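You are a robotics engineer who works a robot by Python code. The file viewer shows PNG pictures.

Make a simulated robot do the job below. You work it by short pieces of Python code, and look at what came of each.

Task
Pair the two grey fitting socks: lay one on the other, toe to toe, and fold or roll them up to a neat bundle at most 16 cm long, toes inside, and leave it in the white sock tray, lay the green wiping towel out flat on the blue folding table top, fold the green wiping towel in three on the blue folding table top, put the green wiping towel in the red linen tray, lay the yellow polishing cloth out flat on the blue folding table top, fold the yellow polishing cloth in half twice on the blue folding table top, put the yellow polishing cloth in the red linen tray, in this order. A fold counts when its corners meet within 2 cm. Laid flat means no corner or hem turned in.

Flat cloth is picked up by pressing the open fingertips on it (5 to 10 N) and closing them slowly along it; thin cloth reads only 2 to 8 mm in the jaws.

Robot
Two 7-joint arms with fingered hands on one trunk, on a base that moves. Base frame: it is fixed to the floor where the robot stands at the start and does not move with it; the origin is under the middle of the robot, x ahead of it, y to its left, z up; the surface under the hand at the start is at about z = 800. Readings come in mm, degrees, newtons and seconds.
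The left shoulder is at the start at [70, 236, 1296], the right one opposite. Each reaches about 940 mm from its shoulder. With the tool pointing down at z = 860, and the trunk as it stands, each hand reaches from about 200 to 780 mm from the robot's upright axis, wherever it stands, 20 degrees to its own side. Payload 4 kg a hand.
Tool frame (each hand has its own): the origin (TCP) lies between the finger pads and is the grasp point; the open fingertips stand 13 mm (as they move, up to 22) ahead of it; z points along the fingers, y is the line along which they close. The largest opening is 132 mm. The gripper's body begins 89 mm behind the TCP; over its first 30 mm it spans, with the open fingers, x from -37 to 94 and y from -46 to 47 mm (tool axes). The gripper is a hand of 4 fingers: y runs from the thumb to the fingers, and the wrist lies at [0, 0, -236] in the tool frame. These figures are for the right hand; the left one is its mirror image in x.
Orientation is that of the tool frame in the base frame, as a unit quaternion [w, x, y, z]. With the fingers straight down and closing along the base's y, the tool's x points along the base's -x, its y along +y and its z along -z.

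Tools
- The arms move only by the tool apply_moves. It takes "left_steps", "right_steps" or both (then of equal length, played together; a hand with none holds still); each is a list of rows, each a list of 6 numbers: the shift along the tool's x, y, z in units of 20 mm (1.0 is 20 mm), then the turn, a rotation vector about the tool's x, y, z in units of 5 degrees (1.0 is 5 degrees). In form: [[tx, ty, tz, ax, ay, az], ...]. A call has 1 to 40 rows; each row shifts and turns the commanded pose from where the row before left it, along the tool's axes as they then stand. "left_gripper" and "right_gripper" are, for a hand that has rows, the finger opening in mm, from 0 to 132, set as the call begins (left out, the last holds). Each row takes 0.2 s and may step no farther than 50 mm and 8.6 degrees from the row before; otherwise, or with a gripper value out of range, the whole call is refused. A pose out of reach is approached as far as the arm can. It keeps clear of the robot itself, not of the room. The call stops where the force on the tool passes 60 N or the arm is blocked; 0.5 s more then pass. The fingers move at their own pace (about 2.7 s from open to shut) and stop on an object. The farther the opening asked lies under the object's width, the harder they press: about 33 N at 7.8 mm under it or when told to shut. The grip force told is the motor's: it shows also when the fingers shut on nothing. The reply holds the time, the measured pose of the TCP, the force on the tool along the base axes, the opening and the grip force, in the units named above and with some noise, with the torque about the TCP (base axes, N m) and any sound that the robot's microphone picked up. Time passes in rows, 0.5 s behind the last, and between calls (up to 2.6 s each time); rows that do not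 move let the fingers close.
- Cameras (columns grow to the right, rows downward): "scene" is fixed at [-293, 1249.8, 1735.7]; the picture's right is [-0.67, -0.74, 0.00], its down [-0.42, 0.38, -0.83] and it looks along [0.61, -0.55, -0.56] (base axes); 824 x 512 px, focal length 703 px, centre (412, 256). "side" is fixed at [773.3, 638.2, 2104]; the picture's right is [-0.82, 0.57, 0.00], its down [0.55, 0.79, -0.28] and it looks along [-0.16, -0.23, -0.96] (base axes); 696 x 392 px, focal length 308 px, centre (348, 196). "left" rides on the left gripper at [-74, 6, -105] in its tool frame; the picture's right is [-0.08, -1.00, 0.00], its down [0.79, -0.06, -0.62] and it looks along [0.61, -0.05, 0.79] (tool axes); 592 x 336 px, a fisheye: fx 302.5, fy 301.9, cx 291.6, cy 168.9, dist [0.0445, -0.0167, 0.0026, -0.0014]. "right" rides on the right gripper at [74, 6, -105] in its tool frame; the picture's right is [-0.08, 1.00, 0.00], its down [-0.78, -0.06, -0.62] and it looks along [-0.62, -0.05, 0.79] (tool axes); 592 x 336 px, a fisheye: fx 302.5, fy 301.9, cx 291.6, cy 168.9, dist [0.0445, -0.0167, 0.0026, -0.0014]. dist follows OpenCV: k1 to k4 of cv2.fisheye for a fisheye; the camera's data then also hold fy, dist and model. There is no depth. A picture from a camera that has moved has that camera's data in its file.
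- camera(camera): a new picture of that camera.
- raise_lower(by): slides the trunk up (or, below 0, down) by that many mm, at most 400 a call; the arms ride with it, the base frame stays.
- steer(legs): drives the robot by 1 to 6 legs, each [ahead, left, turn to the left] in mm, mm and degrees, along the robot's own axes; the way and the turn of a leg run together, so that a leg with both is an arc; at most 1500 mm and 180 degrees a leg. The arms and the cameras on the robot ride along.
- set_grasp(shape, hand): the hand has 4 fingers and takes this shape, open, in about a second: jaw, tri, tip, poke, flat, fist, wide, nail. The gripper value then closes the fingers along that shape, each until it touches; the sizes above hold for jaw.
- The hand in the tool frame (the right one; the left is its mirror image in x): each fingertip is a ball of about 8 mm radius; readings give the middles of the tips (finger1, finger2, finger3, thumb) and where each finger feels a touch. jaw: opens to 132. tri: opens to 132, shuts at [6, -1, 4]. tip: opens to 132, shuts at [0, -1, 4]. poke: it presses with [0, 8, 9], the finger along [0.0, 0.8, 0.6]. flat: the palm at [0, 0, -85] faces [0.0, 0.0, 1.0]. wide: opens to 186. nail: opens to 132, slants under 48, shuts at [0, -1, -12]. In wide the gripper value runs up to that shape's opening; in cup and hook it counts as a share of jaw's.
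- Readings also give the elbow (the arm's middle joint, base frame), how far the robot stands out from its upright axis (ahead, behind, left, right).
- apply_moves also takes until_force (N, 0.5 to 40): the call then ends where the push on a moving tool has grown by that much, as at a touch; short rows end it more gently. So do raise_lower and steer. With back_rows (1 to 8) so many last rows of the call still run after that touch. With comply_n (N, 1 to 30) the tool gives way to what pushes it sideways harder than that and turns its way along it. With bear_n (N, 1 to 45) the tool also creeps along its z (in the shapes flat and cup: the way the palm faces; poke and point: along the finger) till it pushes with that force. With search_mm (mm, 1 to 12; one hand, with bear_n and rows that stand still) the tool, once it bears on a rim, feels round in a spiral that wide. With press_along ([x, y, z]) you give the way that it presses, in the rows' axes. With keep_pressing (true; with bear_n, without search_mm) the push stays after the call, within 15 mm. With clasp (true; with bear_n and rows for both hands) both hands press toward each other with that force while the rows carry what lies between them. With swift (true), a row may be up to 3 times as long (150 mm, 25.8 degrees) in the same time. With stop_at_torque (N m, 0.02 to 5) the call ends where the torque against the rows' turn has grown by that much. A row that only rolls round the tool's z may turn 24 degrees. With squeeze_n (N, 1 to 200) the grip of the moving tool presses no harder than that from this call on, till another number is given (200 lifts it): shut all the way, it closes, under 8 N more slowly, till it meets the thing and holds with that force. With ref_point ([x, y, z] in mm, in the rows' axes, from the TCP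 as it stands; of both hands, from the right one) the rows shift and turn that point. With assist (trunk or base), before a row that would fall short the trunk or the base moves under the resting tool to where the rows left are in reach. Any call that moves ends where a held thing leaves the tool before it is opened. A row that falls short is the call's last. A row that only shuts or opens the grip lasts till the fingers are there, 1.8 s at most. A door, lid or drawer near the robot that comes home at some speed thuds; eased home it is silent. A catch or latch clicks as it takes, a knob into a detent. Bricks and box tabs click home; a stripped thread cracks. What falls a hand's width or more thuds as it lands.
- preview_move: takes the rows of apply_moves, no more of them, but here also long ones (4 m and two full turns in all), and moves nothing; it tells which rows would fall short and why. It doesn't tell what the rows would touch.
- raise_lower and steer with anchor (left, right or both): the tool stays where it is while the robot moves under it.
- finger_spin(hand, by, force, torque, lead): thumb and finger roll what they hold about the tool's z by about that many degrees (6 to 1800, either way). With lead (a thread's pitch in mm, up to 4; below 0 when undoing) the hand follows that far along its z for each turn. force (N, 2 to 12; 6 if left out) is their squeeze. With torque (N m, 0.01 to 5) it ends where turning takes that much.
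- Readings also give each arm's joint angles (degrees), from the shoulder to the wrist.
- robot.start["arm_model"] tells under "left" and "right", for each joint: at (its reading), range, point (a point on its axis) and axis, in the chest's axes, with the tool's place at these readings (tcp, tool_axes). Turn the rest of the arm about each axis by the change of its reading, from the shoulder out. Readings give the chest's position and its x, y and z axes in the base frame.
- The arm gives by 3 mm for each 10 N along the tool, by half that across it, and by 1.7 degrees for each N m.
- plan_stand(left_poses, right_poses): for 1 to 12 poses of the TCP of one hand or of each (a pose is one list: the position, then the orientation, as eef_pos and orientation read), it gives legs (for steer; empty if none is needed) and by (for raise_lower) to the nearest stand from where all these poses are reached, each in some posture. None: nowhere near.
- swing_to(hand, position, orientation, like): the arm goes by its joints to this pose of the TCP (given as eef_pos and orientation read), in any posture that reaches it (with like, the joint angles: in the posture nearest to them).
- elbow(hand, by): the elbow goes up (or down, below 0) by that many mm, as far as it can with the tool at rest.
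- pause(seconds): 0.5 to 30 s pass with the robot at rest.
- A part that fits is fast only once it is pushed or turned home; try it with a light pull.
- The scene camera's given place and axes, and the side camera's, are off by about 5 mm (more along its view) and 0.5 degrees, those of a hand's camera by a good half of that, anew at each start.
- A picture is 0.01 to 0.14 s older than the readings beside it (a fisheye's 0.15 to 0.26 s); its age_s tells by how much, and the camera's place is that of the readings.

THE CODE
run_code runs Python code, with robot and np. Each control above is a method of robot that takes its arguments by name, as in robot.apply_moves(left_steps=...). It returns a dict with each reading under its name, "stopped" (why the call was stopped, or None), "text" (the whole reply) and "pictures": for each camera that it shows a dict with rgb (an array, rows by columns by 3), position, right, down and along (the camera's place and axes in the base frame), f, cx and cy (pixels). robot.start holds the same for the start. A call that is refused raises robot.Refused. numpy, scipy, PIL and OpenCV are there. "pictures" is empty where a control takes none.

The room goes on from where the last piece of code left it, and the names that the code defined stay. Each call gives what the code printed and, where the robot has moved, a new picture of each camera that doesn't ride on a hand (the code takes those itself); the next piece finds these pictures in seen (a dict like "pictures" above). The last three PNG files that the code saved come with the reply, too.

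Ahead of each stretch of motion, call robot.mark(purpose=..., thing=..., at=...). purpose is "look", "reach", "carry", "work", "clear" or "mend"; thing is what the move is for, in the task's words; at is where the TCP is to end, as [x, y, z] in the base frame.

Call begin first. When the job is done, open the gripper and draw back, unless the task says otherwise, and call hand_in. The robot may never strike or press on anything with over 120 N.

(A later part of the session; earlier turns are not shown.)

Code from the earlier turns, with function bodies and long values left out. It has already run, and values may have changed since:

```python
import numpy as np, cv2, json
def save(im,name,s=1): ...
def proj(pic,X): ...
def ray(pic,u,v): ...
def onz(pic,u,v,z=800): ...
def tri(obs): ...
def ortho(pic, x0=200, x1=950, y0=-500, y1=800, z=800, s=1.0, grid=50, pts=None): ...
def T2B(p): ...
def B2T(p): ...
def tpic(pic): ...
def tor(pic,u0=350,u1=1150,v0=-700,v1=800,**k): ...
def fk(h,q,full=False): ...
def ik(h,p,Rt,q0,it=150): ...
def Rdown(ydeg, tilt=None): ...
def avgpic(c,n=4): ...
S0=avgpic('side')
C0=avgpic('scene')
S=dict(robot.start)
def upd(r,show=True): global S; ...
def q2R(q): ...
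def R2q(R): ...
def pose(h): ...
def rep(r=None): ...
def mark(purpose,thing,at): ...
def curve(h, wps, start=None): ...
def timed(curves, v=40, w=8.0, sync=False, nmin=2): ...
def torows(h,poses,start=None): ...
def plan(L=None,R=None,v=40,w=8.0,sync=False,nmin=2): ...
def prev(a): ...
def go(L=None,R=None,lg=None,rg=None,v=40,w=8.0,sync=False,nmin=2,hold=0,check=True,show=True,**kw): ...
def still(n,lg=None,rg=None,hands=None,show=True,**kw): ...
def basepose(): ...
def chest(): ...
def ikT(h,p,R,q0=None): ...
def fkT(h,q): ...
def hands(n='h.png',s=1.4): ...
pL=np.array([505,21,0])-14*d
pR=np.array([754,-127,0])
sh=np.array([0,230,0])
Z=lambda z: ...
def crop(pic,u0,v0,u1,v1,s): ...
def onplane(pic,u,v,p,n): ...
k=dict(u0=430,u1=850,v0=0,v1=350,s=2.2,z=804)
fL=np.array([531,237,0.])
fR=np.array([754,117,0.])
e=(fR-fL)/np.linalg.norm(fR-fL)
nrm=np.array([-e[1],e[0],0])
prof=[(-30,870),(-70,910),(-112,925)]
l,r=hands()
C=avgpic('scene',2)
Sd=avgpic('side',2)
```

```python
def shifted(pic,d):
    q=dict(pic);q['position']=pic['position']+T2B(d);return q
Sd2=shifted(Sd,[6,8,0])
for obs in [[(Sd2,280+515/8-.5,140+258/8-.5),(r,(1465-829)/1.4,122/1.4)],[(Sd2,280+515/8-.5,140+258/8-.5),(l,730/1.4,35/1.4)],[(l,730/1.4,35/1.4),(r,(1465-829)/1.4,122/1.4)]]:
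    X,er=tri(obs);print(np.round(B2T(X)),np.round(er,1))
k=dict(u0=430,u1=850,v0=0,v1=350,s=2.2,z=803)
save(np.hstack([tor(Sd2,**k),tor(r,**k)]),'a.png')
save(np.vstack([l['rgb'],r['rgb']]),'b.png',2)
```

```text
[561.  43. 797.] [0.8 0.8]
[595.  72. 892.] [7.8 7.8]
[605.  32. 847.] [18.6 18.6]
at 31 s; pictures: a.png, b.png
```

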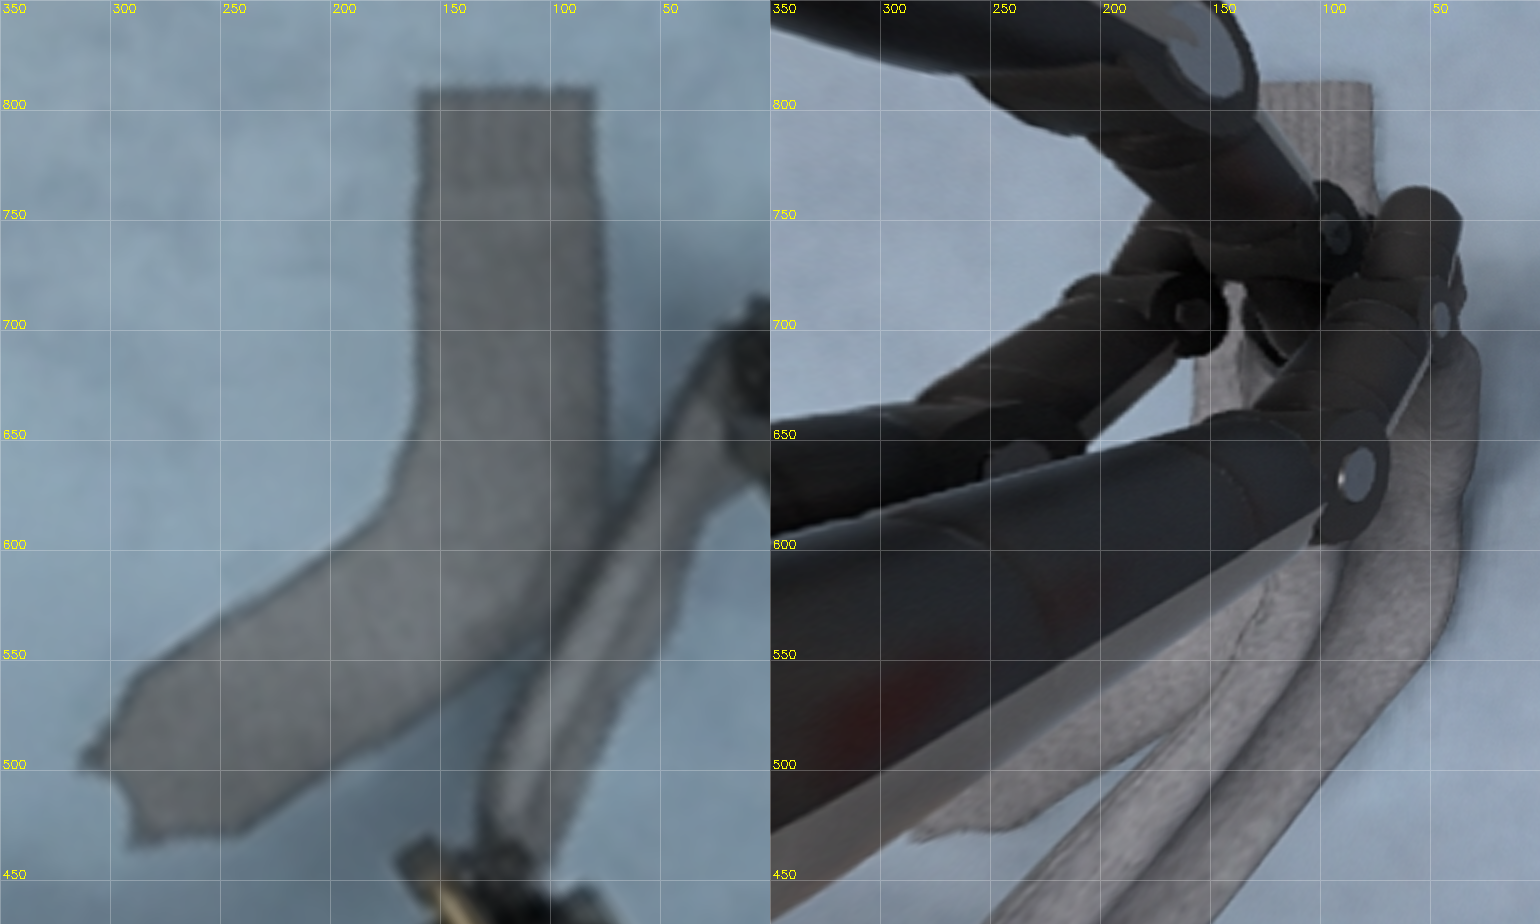

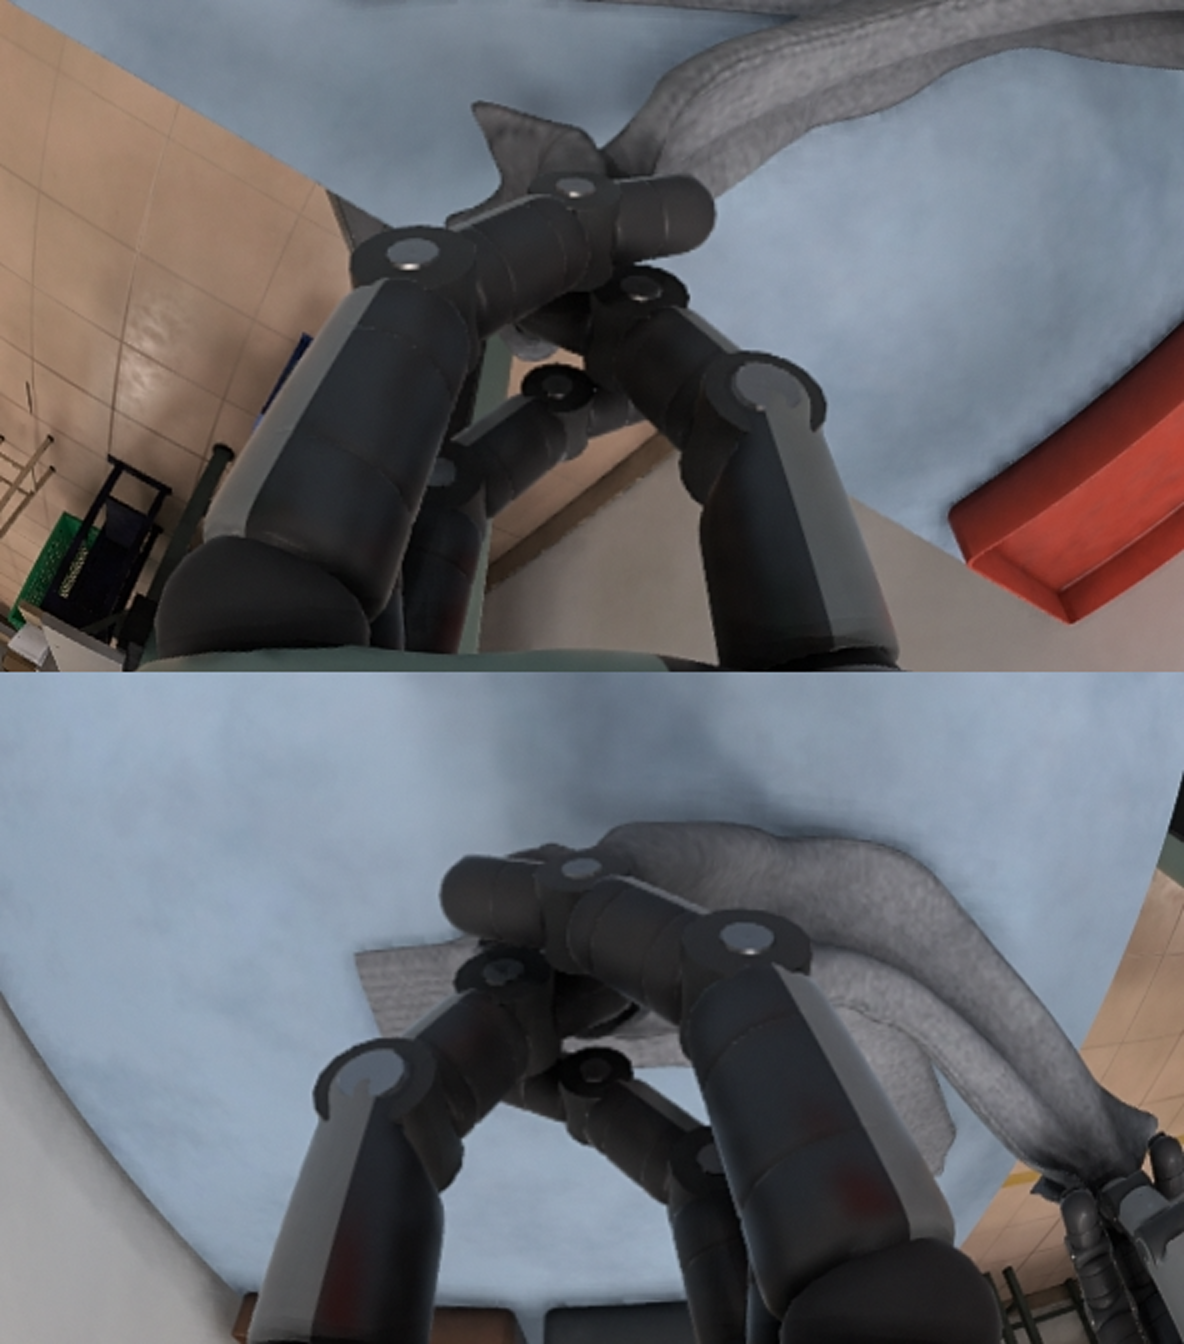

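```python
mark('carry','grey fitting sock',fL+Z(826))
prof=[(-66,924),(-42,892),(-20,857),(0,826)]
go(L=[fL+a*nrm+Z(z) for a,z in prof],R=[fR+a*nrm+Z(z) for a,z in prof],v=14,sync=True)
l,r=hands()
C=avgpic('scene',2);Sd=avgpic('side',2);Sd2=shifted(Sd,[6,8,0])
save(crop(C,380,190,580,370,5),'a.png');save(np.hstack([tor(Sd2,**k),tor(r,**k)]),'b.png')
```

```text
t 35.2 stopped: None
   > left joints allow a turn about the tool's z of: [100.0, -250.0]
   > right joints allow a turn about the tool's z of: [0.0, 0.0]
  left [533.1 235.2 825.9] yaz 122.3 z [-0.  0. -1.] F [ 0.6  0.3 -0.6] open 0.2 grip 33.0 q [93, 37, -125, 118, -59, -13, -71]
  right [757.1 117.1 826.9] yaz 180.2 z [ 0. -0. -1.] F [ 0.3 -0.6  1.2] open 0.1 grip 33.1 q [85, -23, -144, 32, -51, 39, -18]
at 35 s; pictures: scene, side, h.png, a.png, b.png
```

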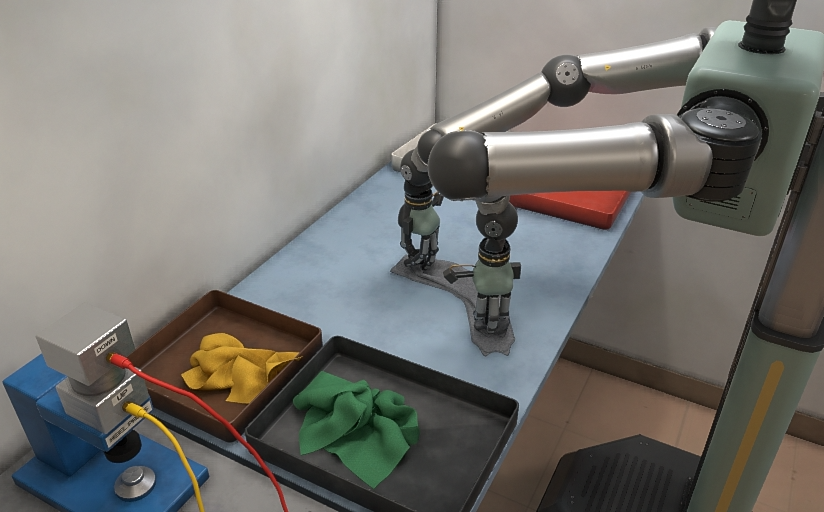

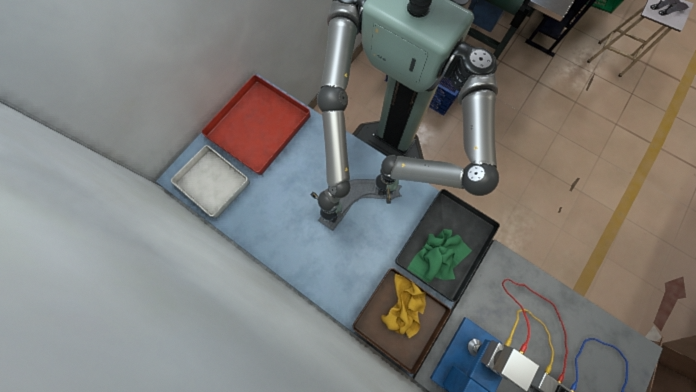

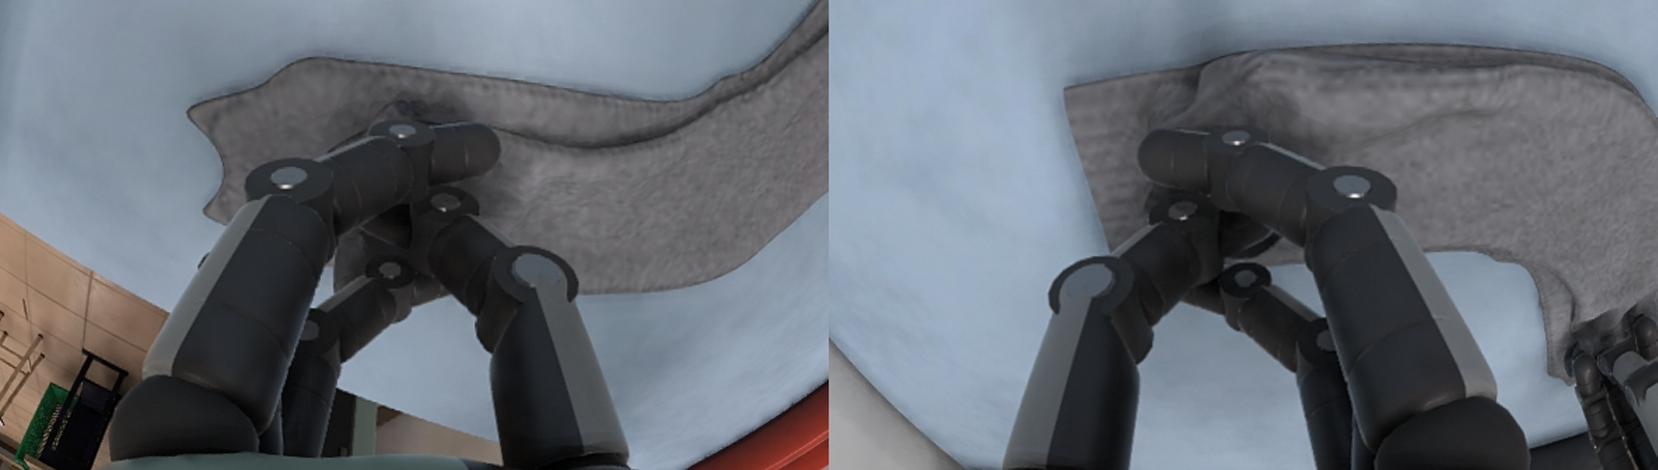

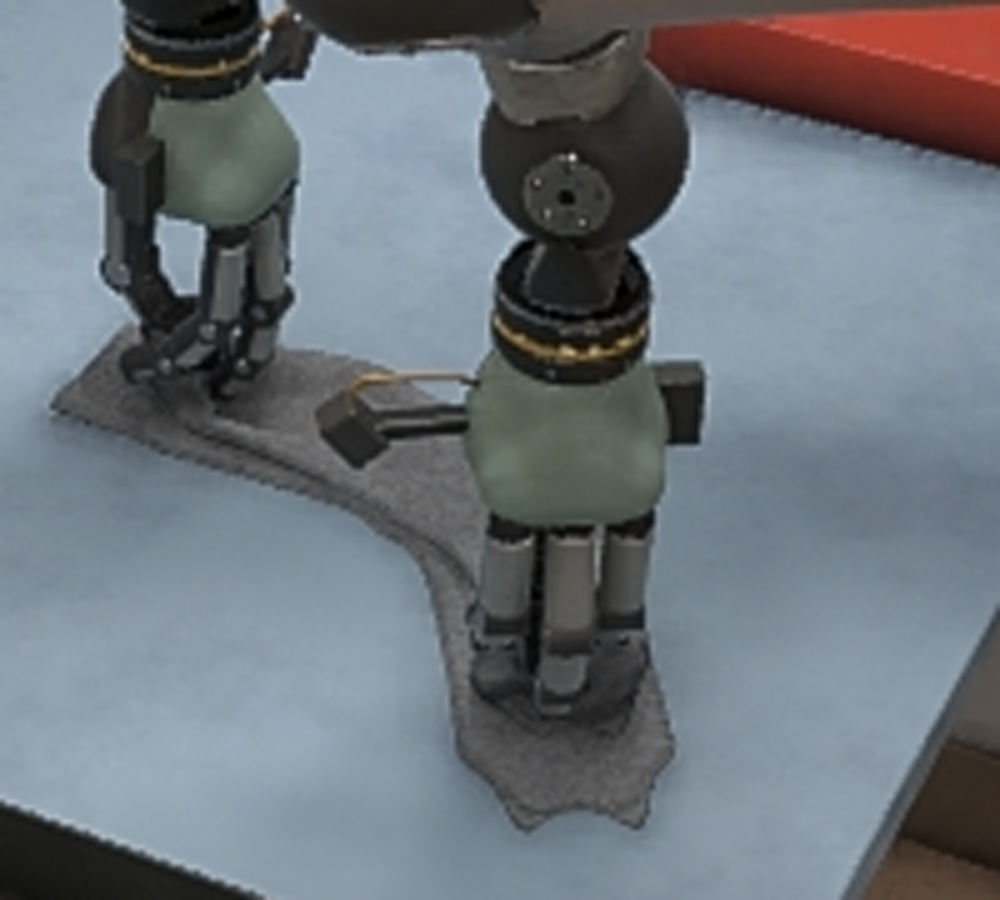

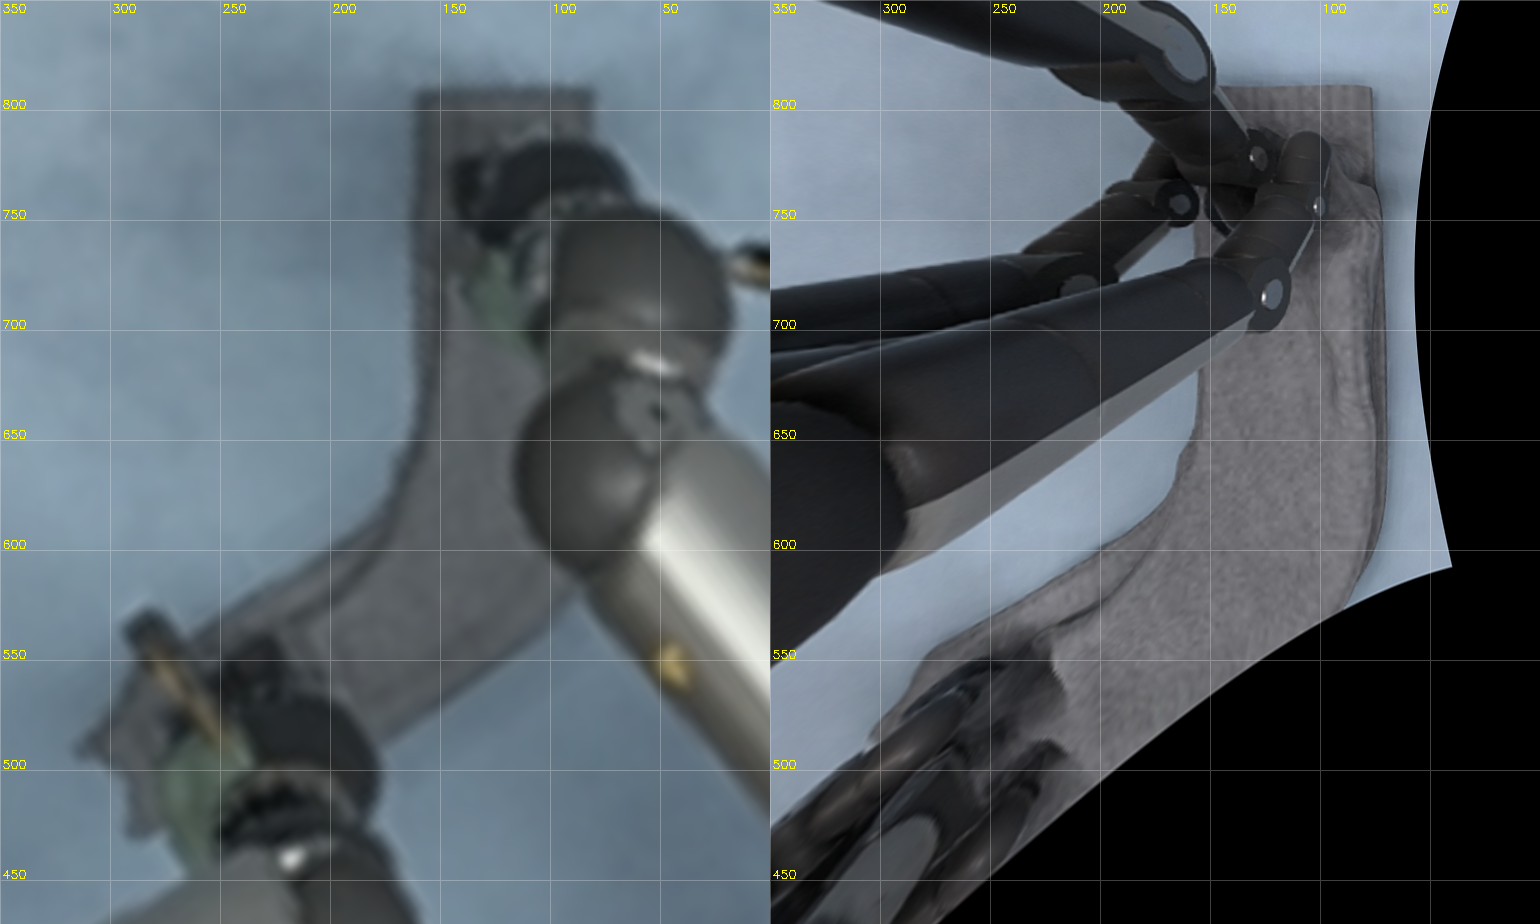

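```python
mark('clear','grey fitting sock',[515,262,900])
still(3,lg=36,rg=36)
go(L=[[530,240,860],[505,278,905]],R=[[757,112,865],[750,60,915]],v=25)
l,r=hands()
C=avgpic('scene',2);Sd=avgpic('side',2);Sd2=shifted(Sd,[6,8,0])
save(crop(C,380,190,580,370,5),'a.png');save(np.hstack([tor(l,**k),tor(r,**k)]),'b.png')
```

```text
t 36.9 stopped: None
   > left_mean force: [-0.16, 0.07, 0.1]
   > right_mean force: [-0.21, 0.1, -0.08]
   > left joints allow a turn about the tool's z of: [100.0, -250.0]
   > right joints allow a turn about the tool's z of: [0.0, 0.0]
  left [533.2 235.7 826. ] yaz 122.3 z [-0.  0. -1.] F [ 0.4 -0.1 -0.5] open 15.9 grip 2.9 q [93, 37, -125, 118, -59, -13, -71]
  right [757.2 117.2 827. ] yaz 180.2 z [ 0. -0. -1.] F [ 0.7  0.2 -0.1] open 45.5 grip 4.4 q [85, -23, -144, 32, -51, 39, -18]
t 38.8 stopped: None
   > left joints allow a turn about the tool's z of: [100.0, -240.0]
   > right joints allow a turn about the tool's z of: [210.0, -160.0]
  left [502.1 278.  903.3] yaz 122.3 z [-0. -0. -1.] F [-0.8 -0.5  1. ] open 36.8 grip 0.1 q [103, 48, -124, 132, -66, -9, -69]
  right [749.3  61.7 912.7] yaz 180.0 z [-0.   -0.01 -1.  ] F [-1.1  1.   0.7] open 37.1 grip 0.1 q [97, -6, -124, 56, -64, 25, -24]
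at 39 s; pictures: scene, side, h.png, a.png, b.png
```

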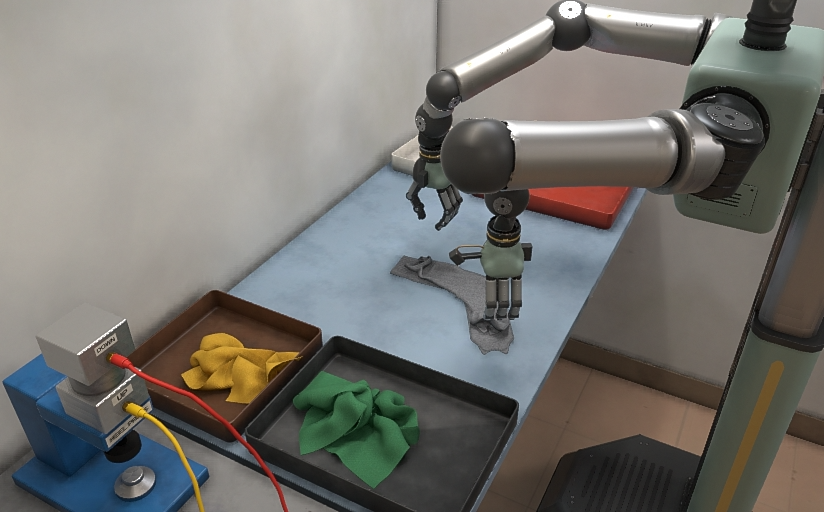

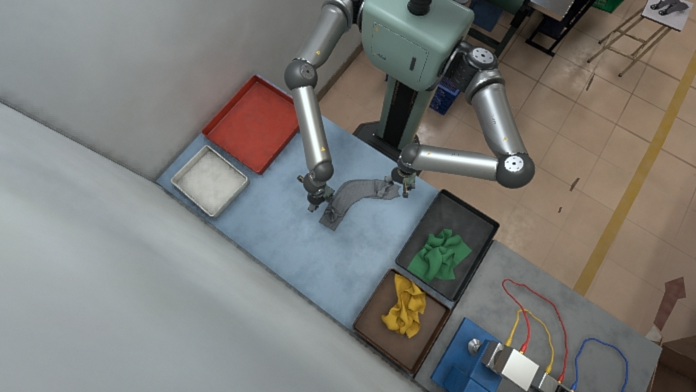

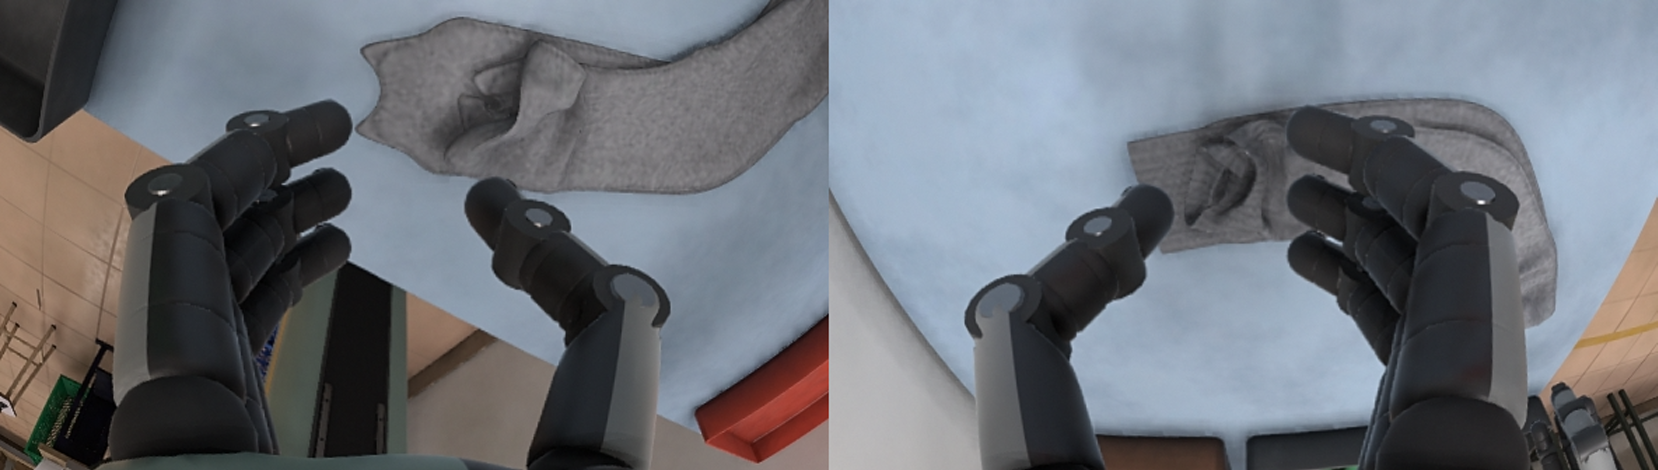

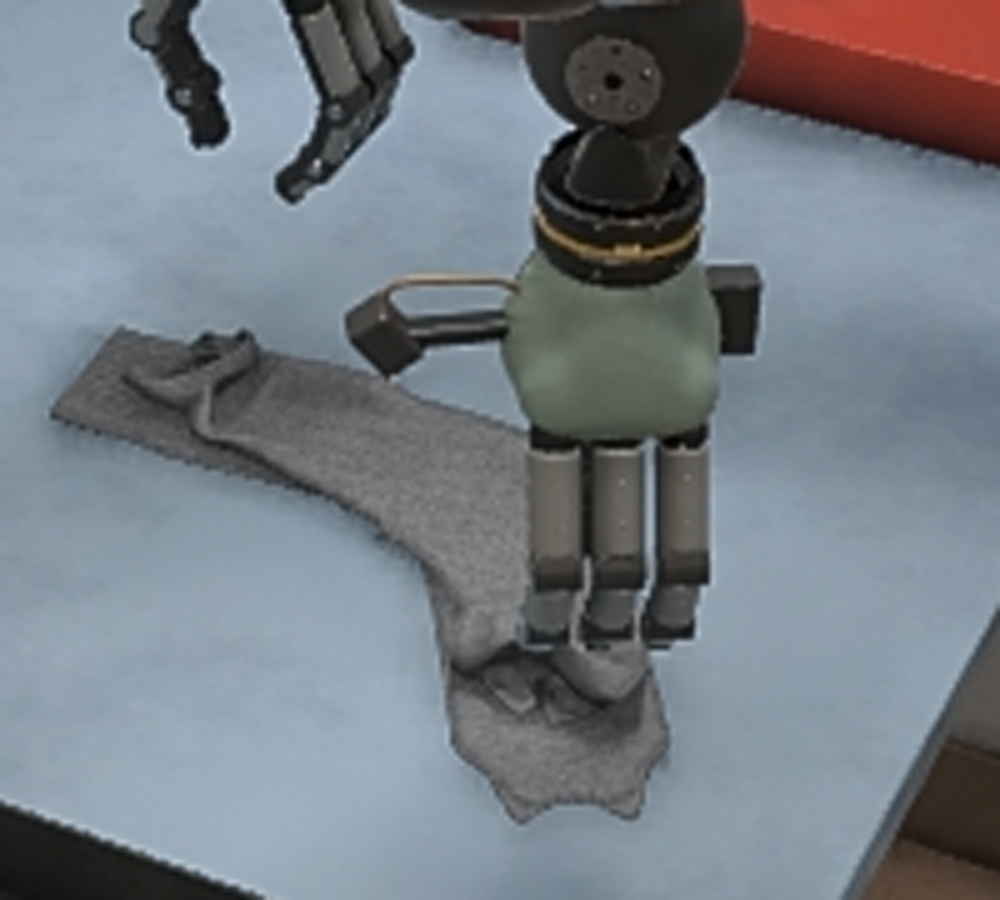

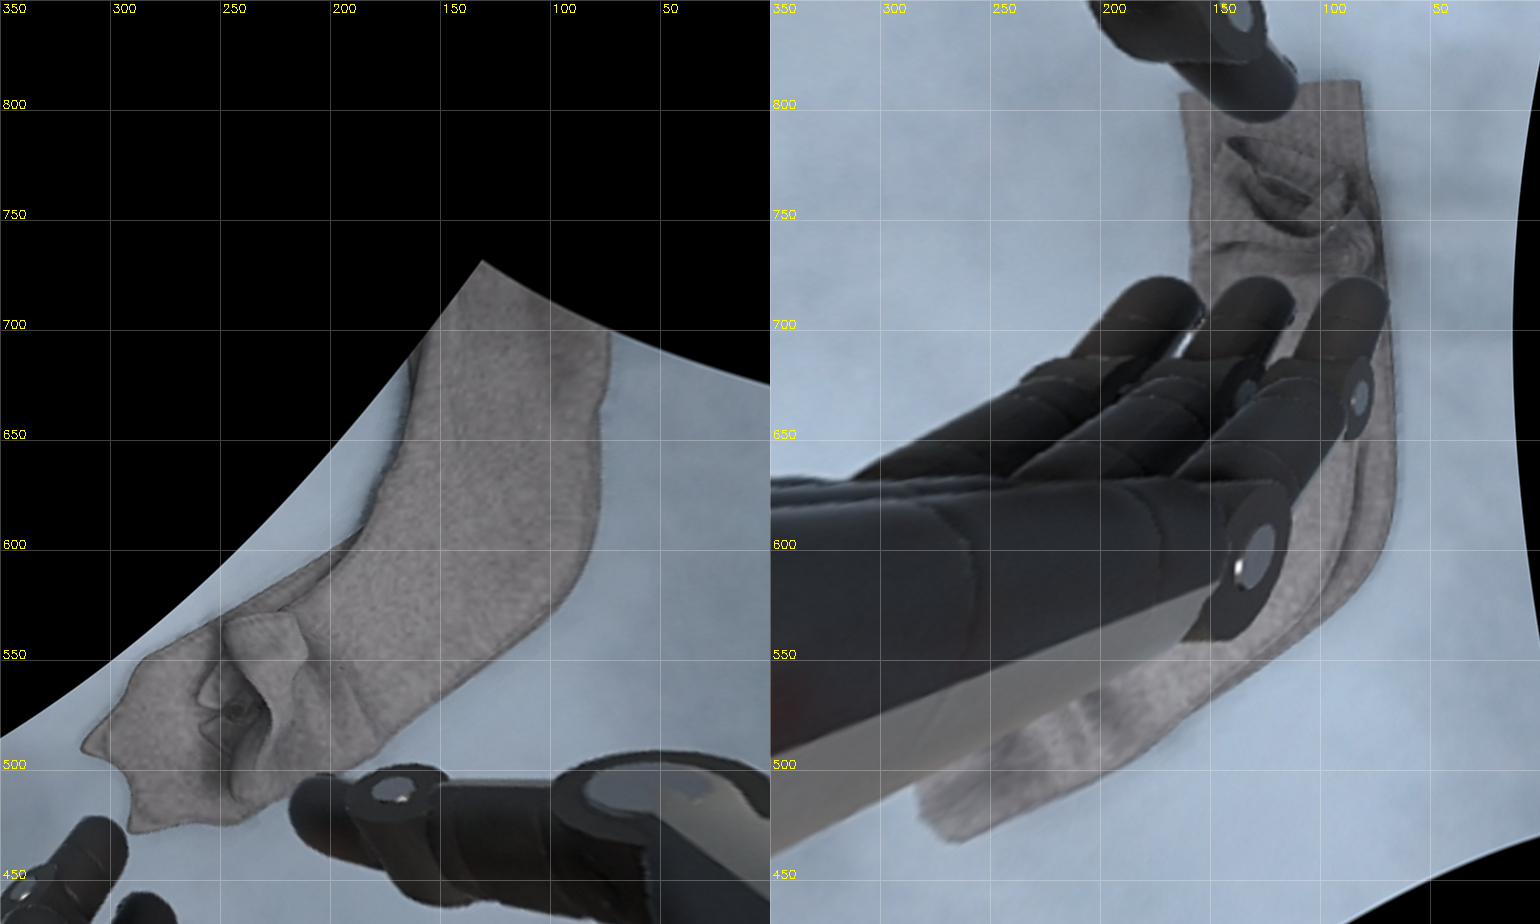

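```python
l=avgpic('left',4);r=avgpic('right',4);C=avgpic('scene',6)
def enh(im,lo=None,hi=None):
    g=im.astype(float);lo=np.percentile(g,1) if lo is None else lo;hi=np.percentile(g,99) if hi is None else hi
    return np.clip((g-lo)/(hi-lo)*255,0,255).astype(np.uint8)
save(enh(crop(l,240,0,460,150,6),30,170),'a.png');save(enh(crop(r,200,60,380,200,6),30,170),'b.png')
save(np.hstack([enh(crop(C,385,240,455,300,11),30,170),enh(crop(C,455,300,525,360,11),30,170)]),'c.png')
```

```text
at 39 s; pictures: a.png, b.png, c.png
```

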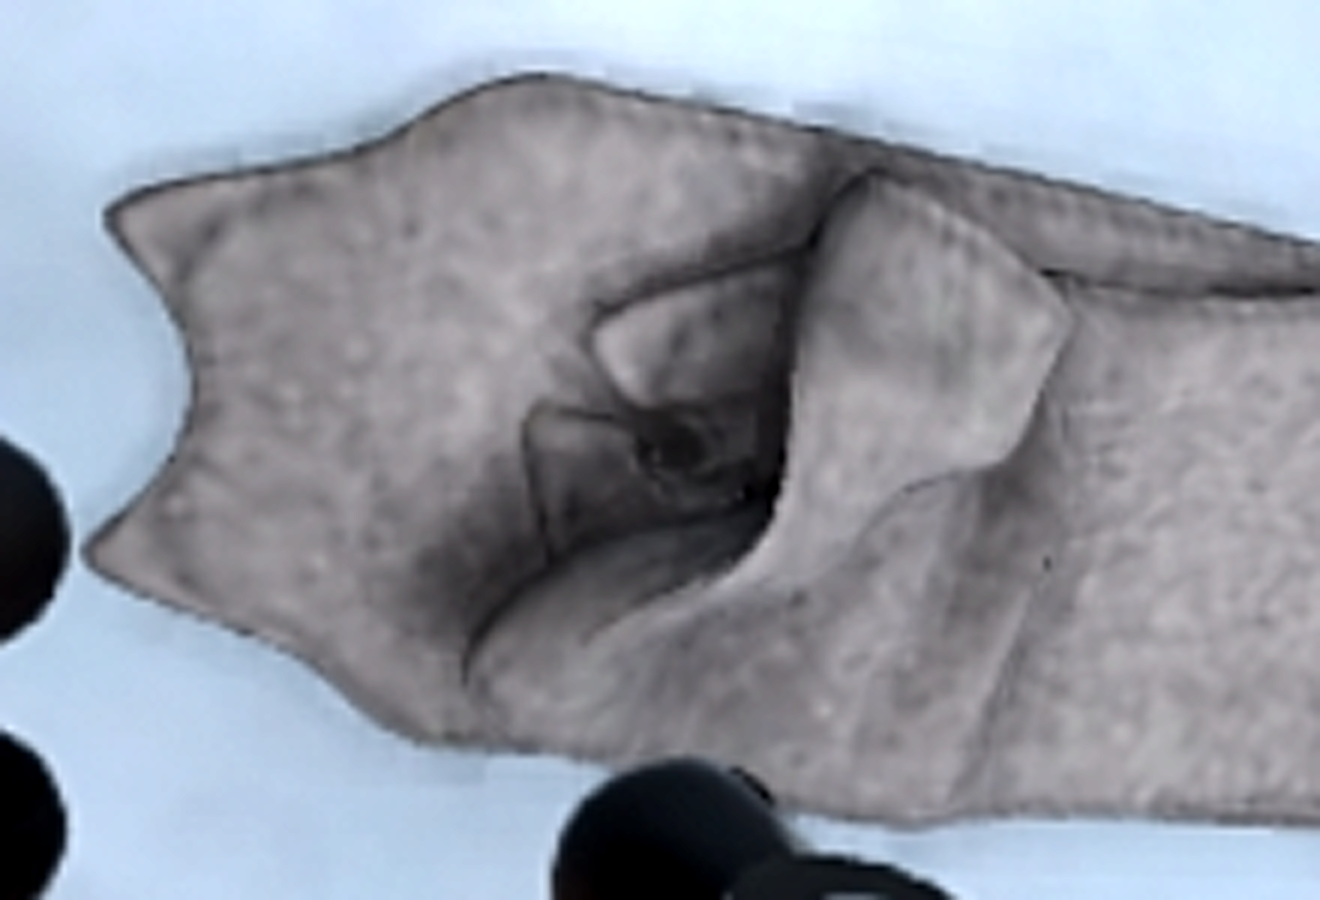

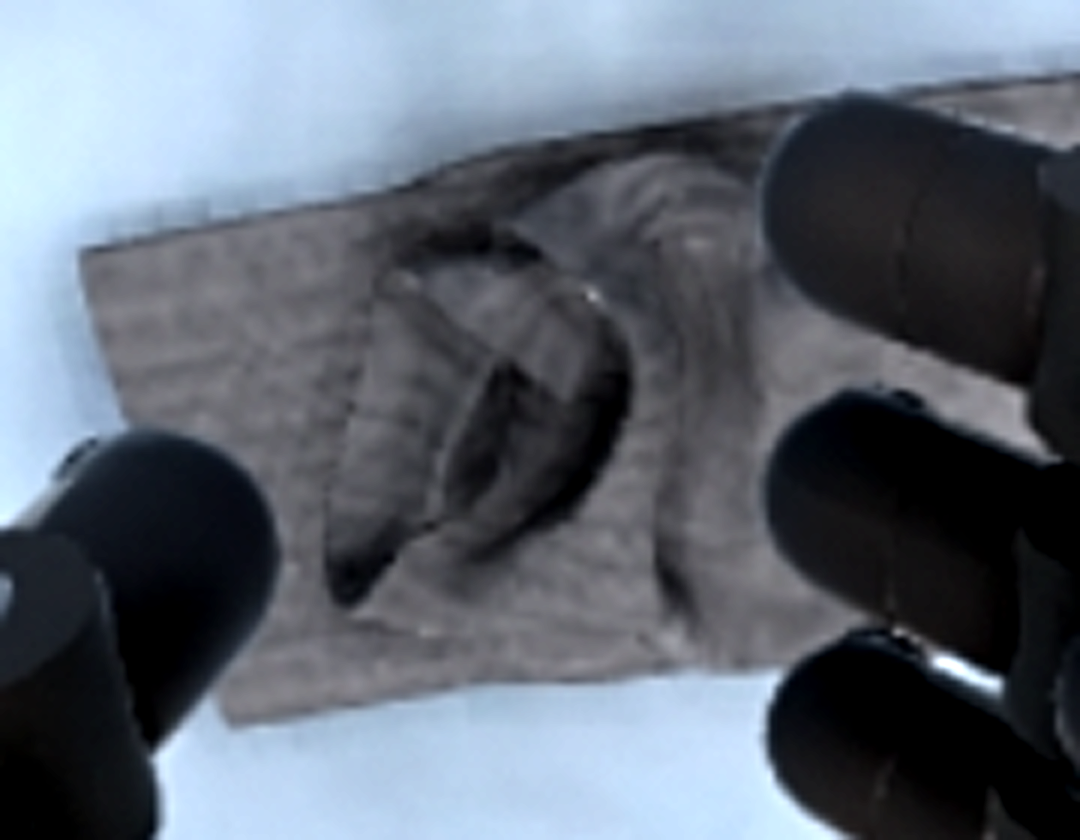

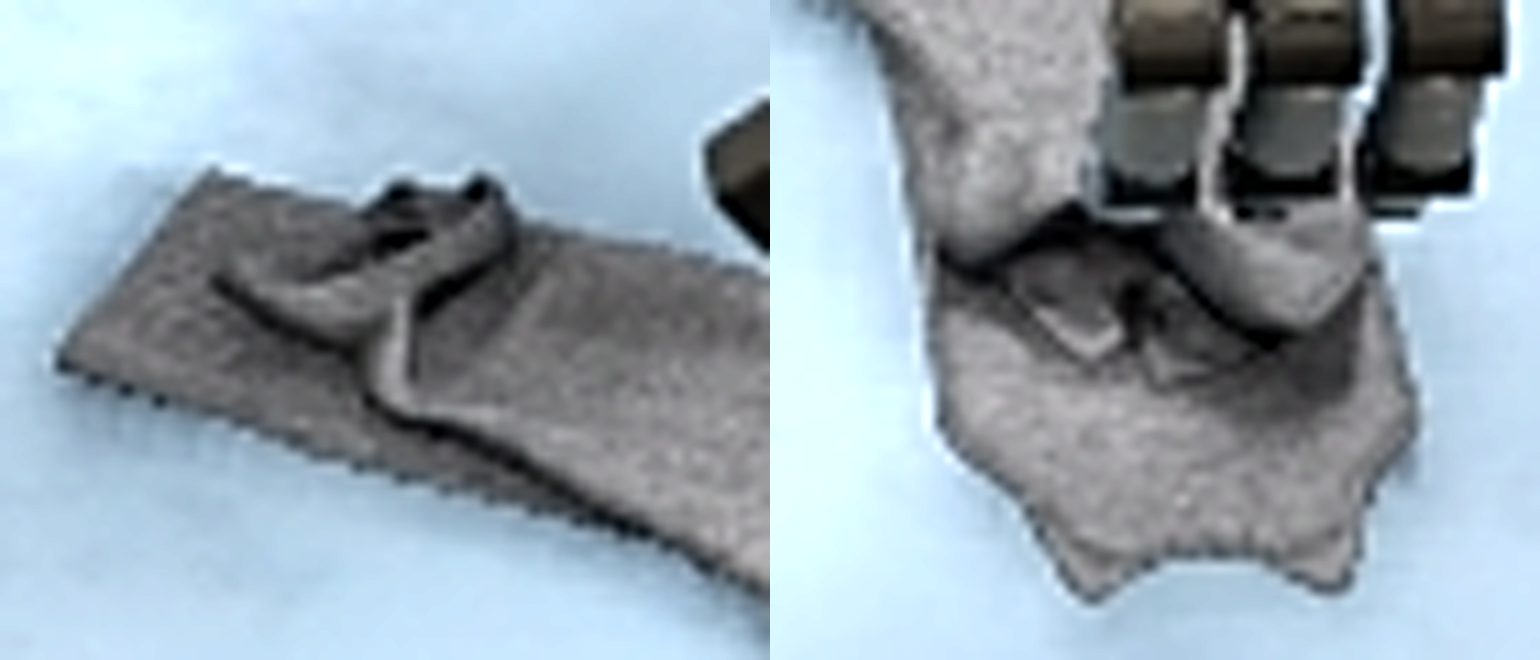

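```python
C2=shifted(C,[-2,9,0])
def cp(x,y,u0,v0,s): return (u0+(x+.5)/s-.5,v0+(y+.5)/s-.5)
for nm,a,b in [('lower cuff L',(62,360),(228,725)),('lower cuff R',(215,170),(82,250)),('corner L',(220,275),(345,600)),('corner R',(405,185),(395,275)),('crest R',(485,180),(595,295)),('ridge L',(400,400),(680,610))]:
    X,er=tri([(C2,*cp(*a,385,240,11)),(r,*cp(*b,200,60,6))]);print(nm,np.round(B2T(X)),np.round(er,1))
for nm,a,b in [('lower tip1',(1095-770,600),(108,215)),('lower tip2',(1342-770,590),(85,555)),('tip1',(1110-770,350),(598,335)),('tip2',(1165-770,380),(535,410)),('near horn',(1305-770,325),(470,680)),('far horn',(965-770,265),(870,175))]:
    X,er=tri([(C2,*cp(*a,455,300,11)),(l,*cp(*b,240,0,6))]);print(nm,np.round(B2T(X)),np.round(er,1))
```

```text
lower cuff L [805. 161. 805.] [2.3 2.3]
lower cuff R [811.  82. 803.] [1.7 1.7]
corner L [782. 132. 815.] [1.2 1.2]
corner R [767.  83. 814.] [3.7 3.7]
crest R [745.  85. 822.] [1.3 1.3]
ridge L [735. 143. 807.] [2. 2.]
lower tip1 [508. 312. 803.] [1.4 1.4]
lower tip2 [470. 290. 803.] [1.9 1.9]
tip1 [530. 260. 812.] [3.4 3.4]
tip2 [519. 259. 809.] [2.8 2.8]
near horn [494. 251. 826.] [0.9 0.9]
far horn [564. 250. 812.] [3.2 3.2]
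at 39 s; pictures: none, as the robot has not moved
```

```python
def az(a): return np.array([np.cos(np.radians(a)),np.sin(np.radians(a)),0])
mark('mend','grey fitting sock (bunched ends)',[539,233,818])
upd(robot.steer(legs=[[35,45,0]]));print(basepose())
tl=np.array([523,256,0])-28*az(130);tr=np.array([741,113,0])
go(L=[(tl+Z(855),Rdown(130)),tl+Z(830)],R=[(tr+Z(860),Rdown(180)),tr+Z(830)],lg=40,rg=40,v=20)
still(4,hands=['left','right'],bear_n=5)
l,r=hands()
```

```text
t 40.4 stopped: None
  left [538.2 323.8 904.5] yaz 122.4 z [-0. -0. -1.] F [ 0.5 -0.1  0.9] open 36.8 grip 0.0 q [103, 48, -124, 132, -66, -9, -69]
  right [783.8 109.7 913.1] yaz 180.0 z [-0.   -0.01 -1.  ] F [0.1 0.3 0.1] open 37.1 grip 0.1 q [97, -6, -124, 57, -64, 24, -24]
(array([164.6,  93. ]), 0.0)
t 42.3 stopped: None
   > left joints allow a turn about the tool's z of: [120.0, -230.0]
   > right joints allow a turn about the tool's z of: [210.0, -170.0]
  left [539.7 233.2 829.1] yaz 129.7 z [-0. -0. -1.] F [ 0.3 -0.7  0.3] open 39.7 grip 0.0 q [91, 29, -123, 120, -61, -15, -53]
  right [739.9 111.7 832.5] yaz 180.0 z [ 0.01 -0.   -1.  ] F [-0.  -0.4  0.9] open 41.3 grip 0.1 q [90, -4, -124, 64, -59, 14, -18]
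t 43.6 stopped: None
   > left_mean force: [0.01, -0.04, 0.39]
   > right_mean force: [-0.16, 0.02, 0.19]
   > left joints allow a turn about the tool's z of: [120.0, -230.0]
   > right joints allow a turn about the tool's z of: [210.0, -170.0]
  left [540.8 233.7 824.3] yaz 129.7 z [-0. -0. -1.] F [-0.1  0.   0.5] open 39.7 grip 0.1 q [90, 29, -123, 120, -61, -16, -54]
  right [739.  112.3 825.2] yaz 180.0 z [ 0.01 -0.   -1.  ] F [-0.3  0.   0.5] open 41.3 grip 0.0 q [89, -4, -124, 63, -59, 13, -19]
at 44 s; pictures: scene, side, h.png
```

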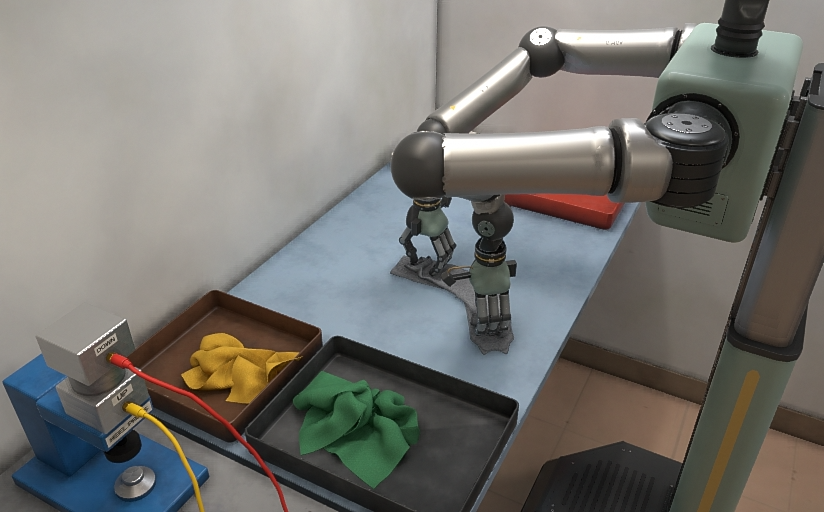

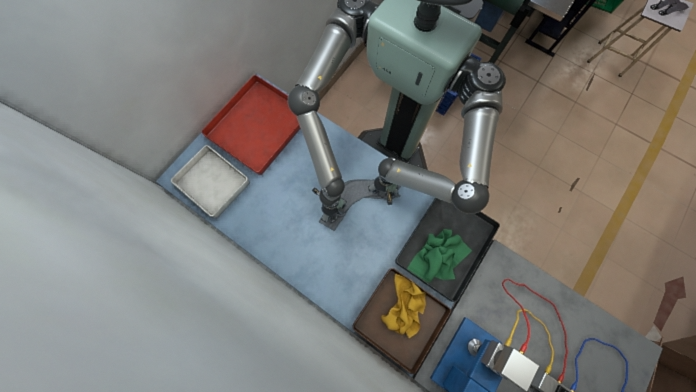

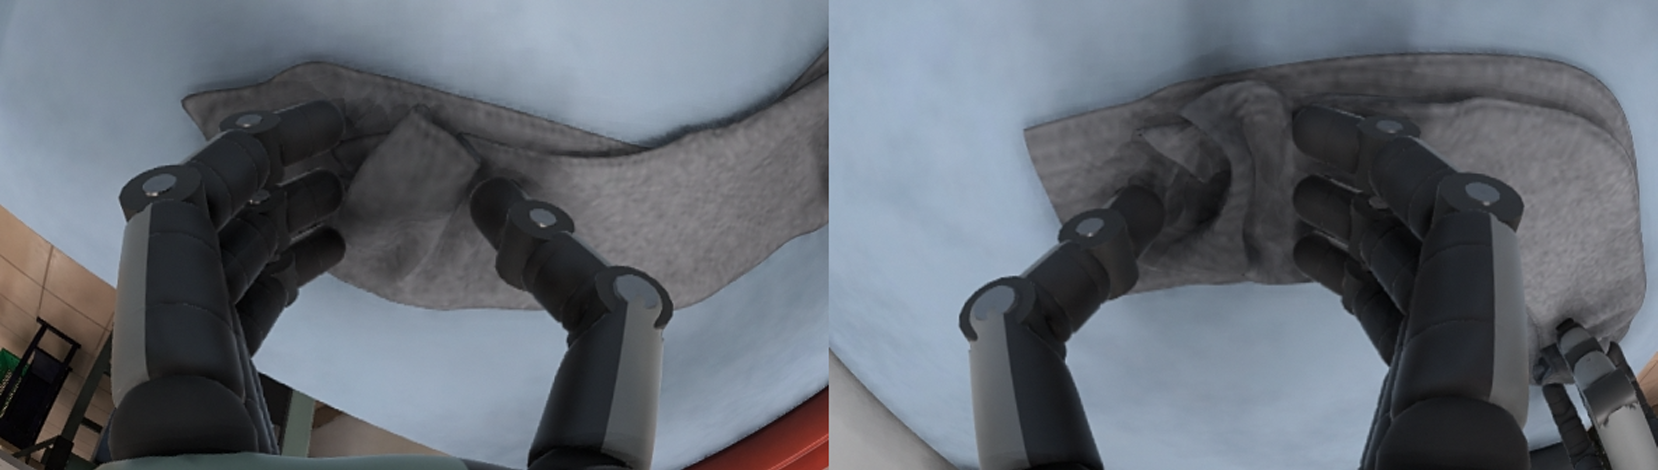

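```python
def rel(h,dp,n): 
    p,R=pose(h);return [[float(x) for x in np.r_[R.T@np.array(dp,float)/20/n,0,0,0]]]*n
Z0=[[0.]*6]
upd(robot.apply_moves(left_steps=rel('left',Z(-3),1)+Z0*3,right_steps=rel('right',Z(-4),1)+Z0*3,bear_n=5))
if S['left_contact_force'][2]<2.5 or S['right_contact_force'][2]<2.5: still(3,hands=['left','right'],bear_n=5)
mark('mend','grey fitting sock (bunched ends)',tl+25*az(130)+Z(818))
upd(robot.apply_moves(left_steps=rel('left',25*az(130),5)+Z0,right_steps=rel('right',[20,0,0],4)+Z0*2,left_gripper=90,right_gripper=80,bear_n=5))
l,r=hands()
```

```text
t 44.9 stopped: None
   > left_mean force: [-0.21, 0.51, 3.88]
   > right_mean force: [0.19, -0.28, 4.75]
   > left joints allow a turn about the tool's z of: [120.0, -230.0]
   > right joints allow a turn about the tool's z of: [220.0, -170.0]
  left [539.4 233.8 819.2] yaz 129.7 z [-0.01  0.   -1.  ] F [0.8 0.4 4.9] open 40.2 grip 0.0 q [89, 29, -123, 119, -60, -16, -54]
  right [739.7 111.  818.5] yaz 180.0 z [ 0. -0. -1.] F [0.6 0.4 5.9] open 40.4 grip 0.0 q [88, -5, -124, 62, -58, 14, -19]
t 46.6 stopped: None
   > left joints allow a turn about the tool's z of: [120.0, -230.0]
   > right joints allow a turn about the tool's z of: [230.0, -160.0]
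  left [524.3 252.6 815. ] yaz 129.8 z [ 0.  0. -1.] F [-0.  -0.6  3.2] open 92.5 grip 0.0 q [89, 32, -125, 122, -60, -19, -55]
  right [758.6 112.2 816.3] yaz 180.1 z [-0. -0. -1.] F [-1.9  0.7  6.5] open 87.2 grip 0.1 q [87, -7, -126, 54, -58, 18, -23]
at 47 s; pictures: scene, side, h.png
```

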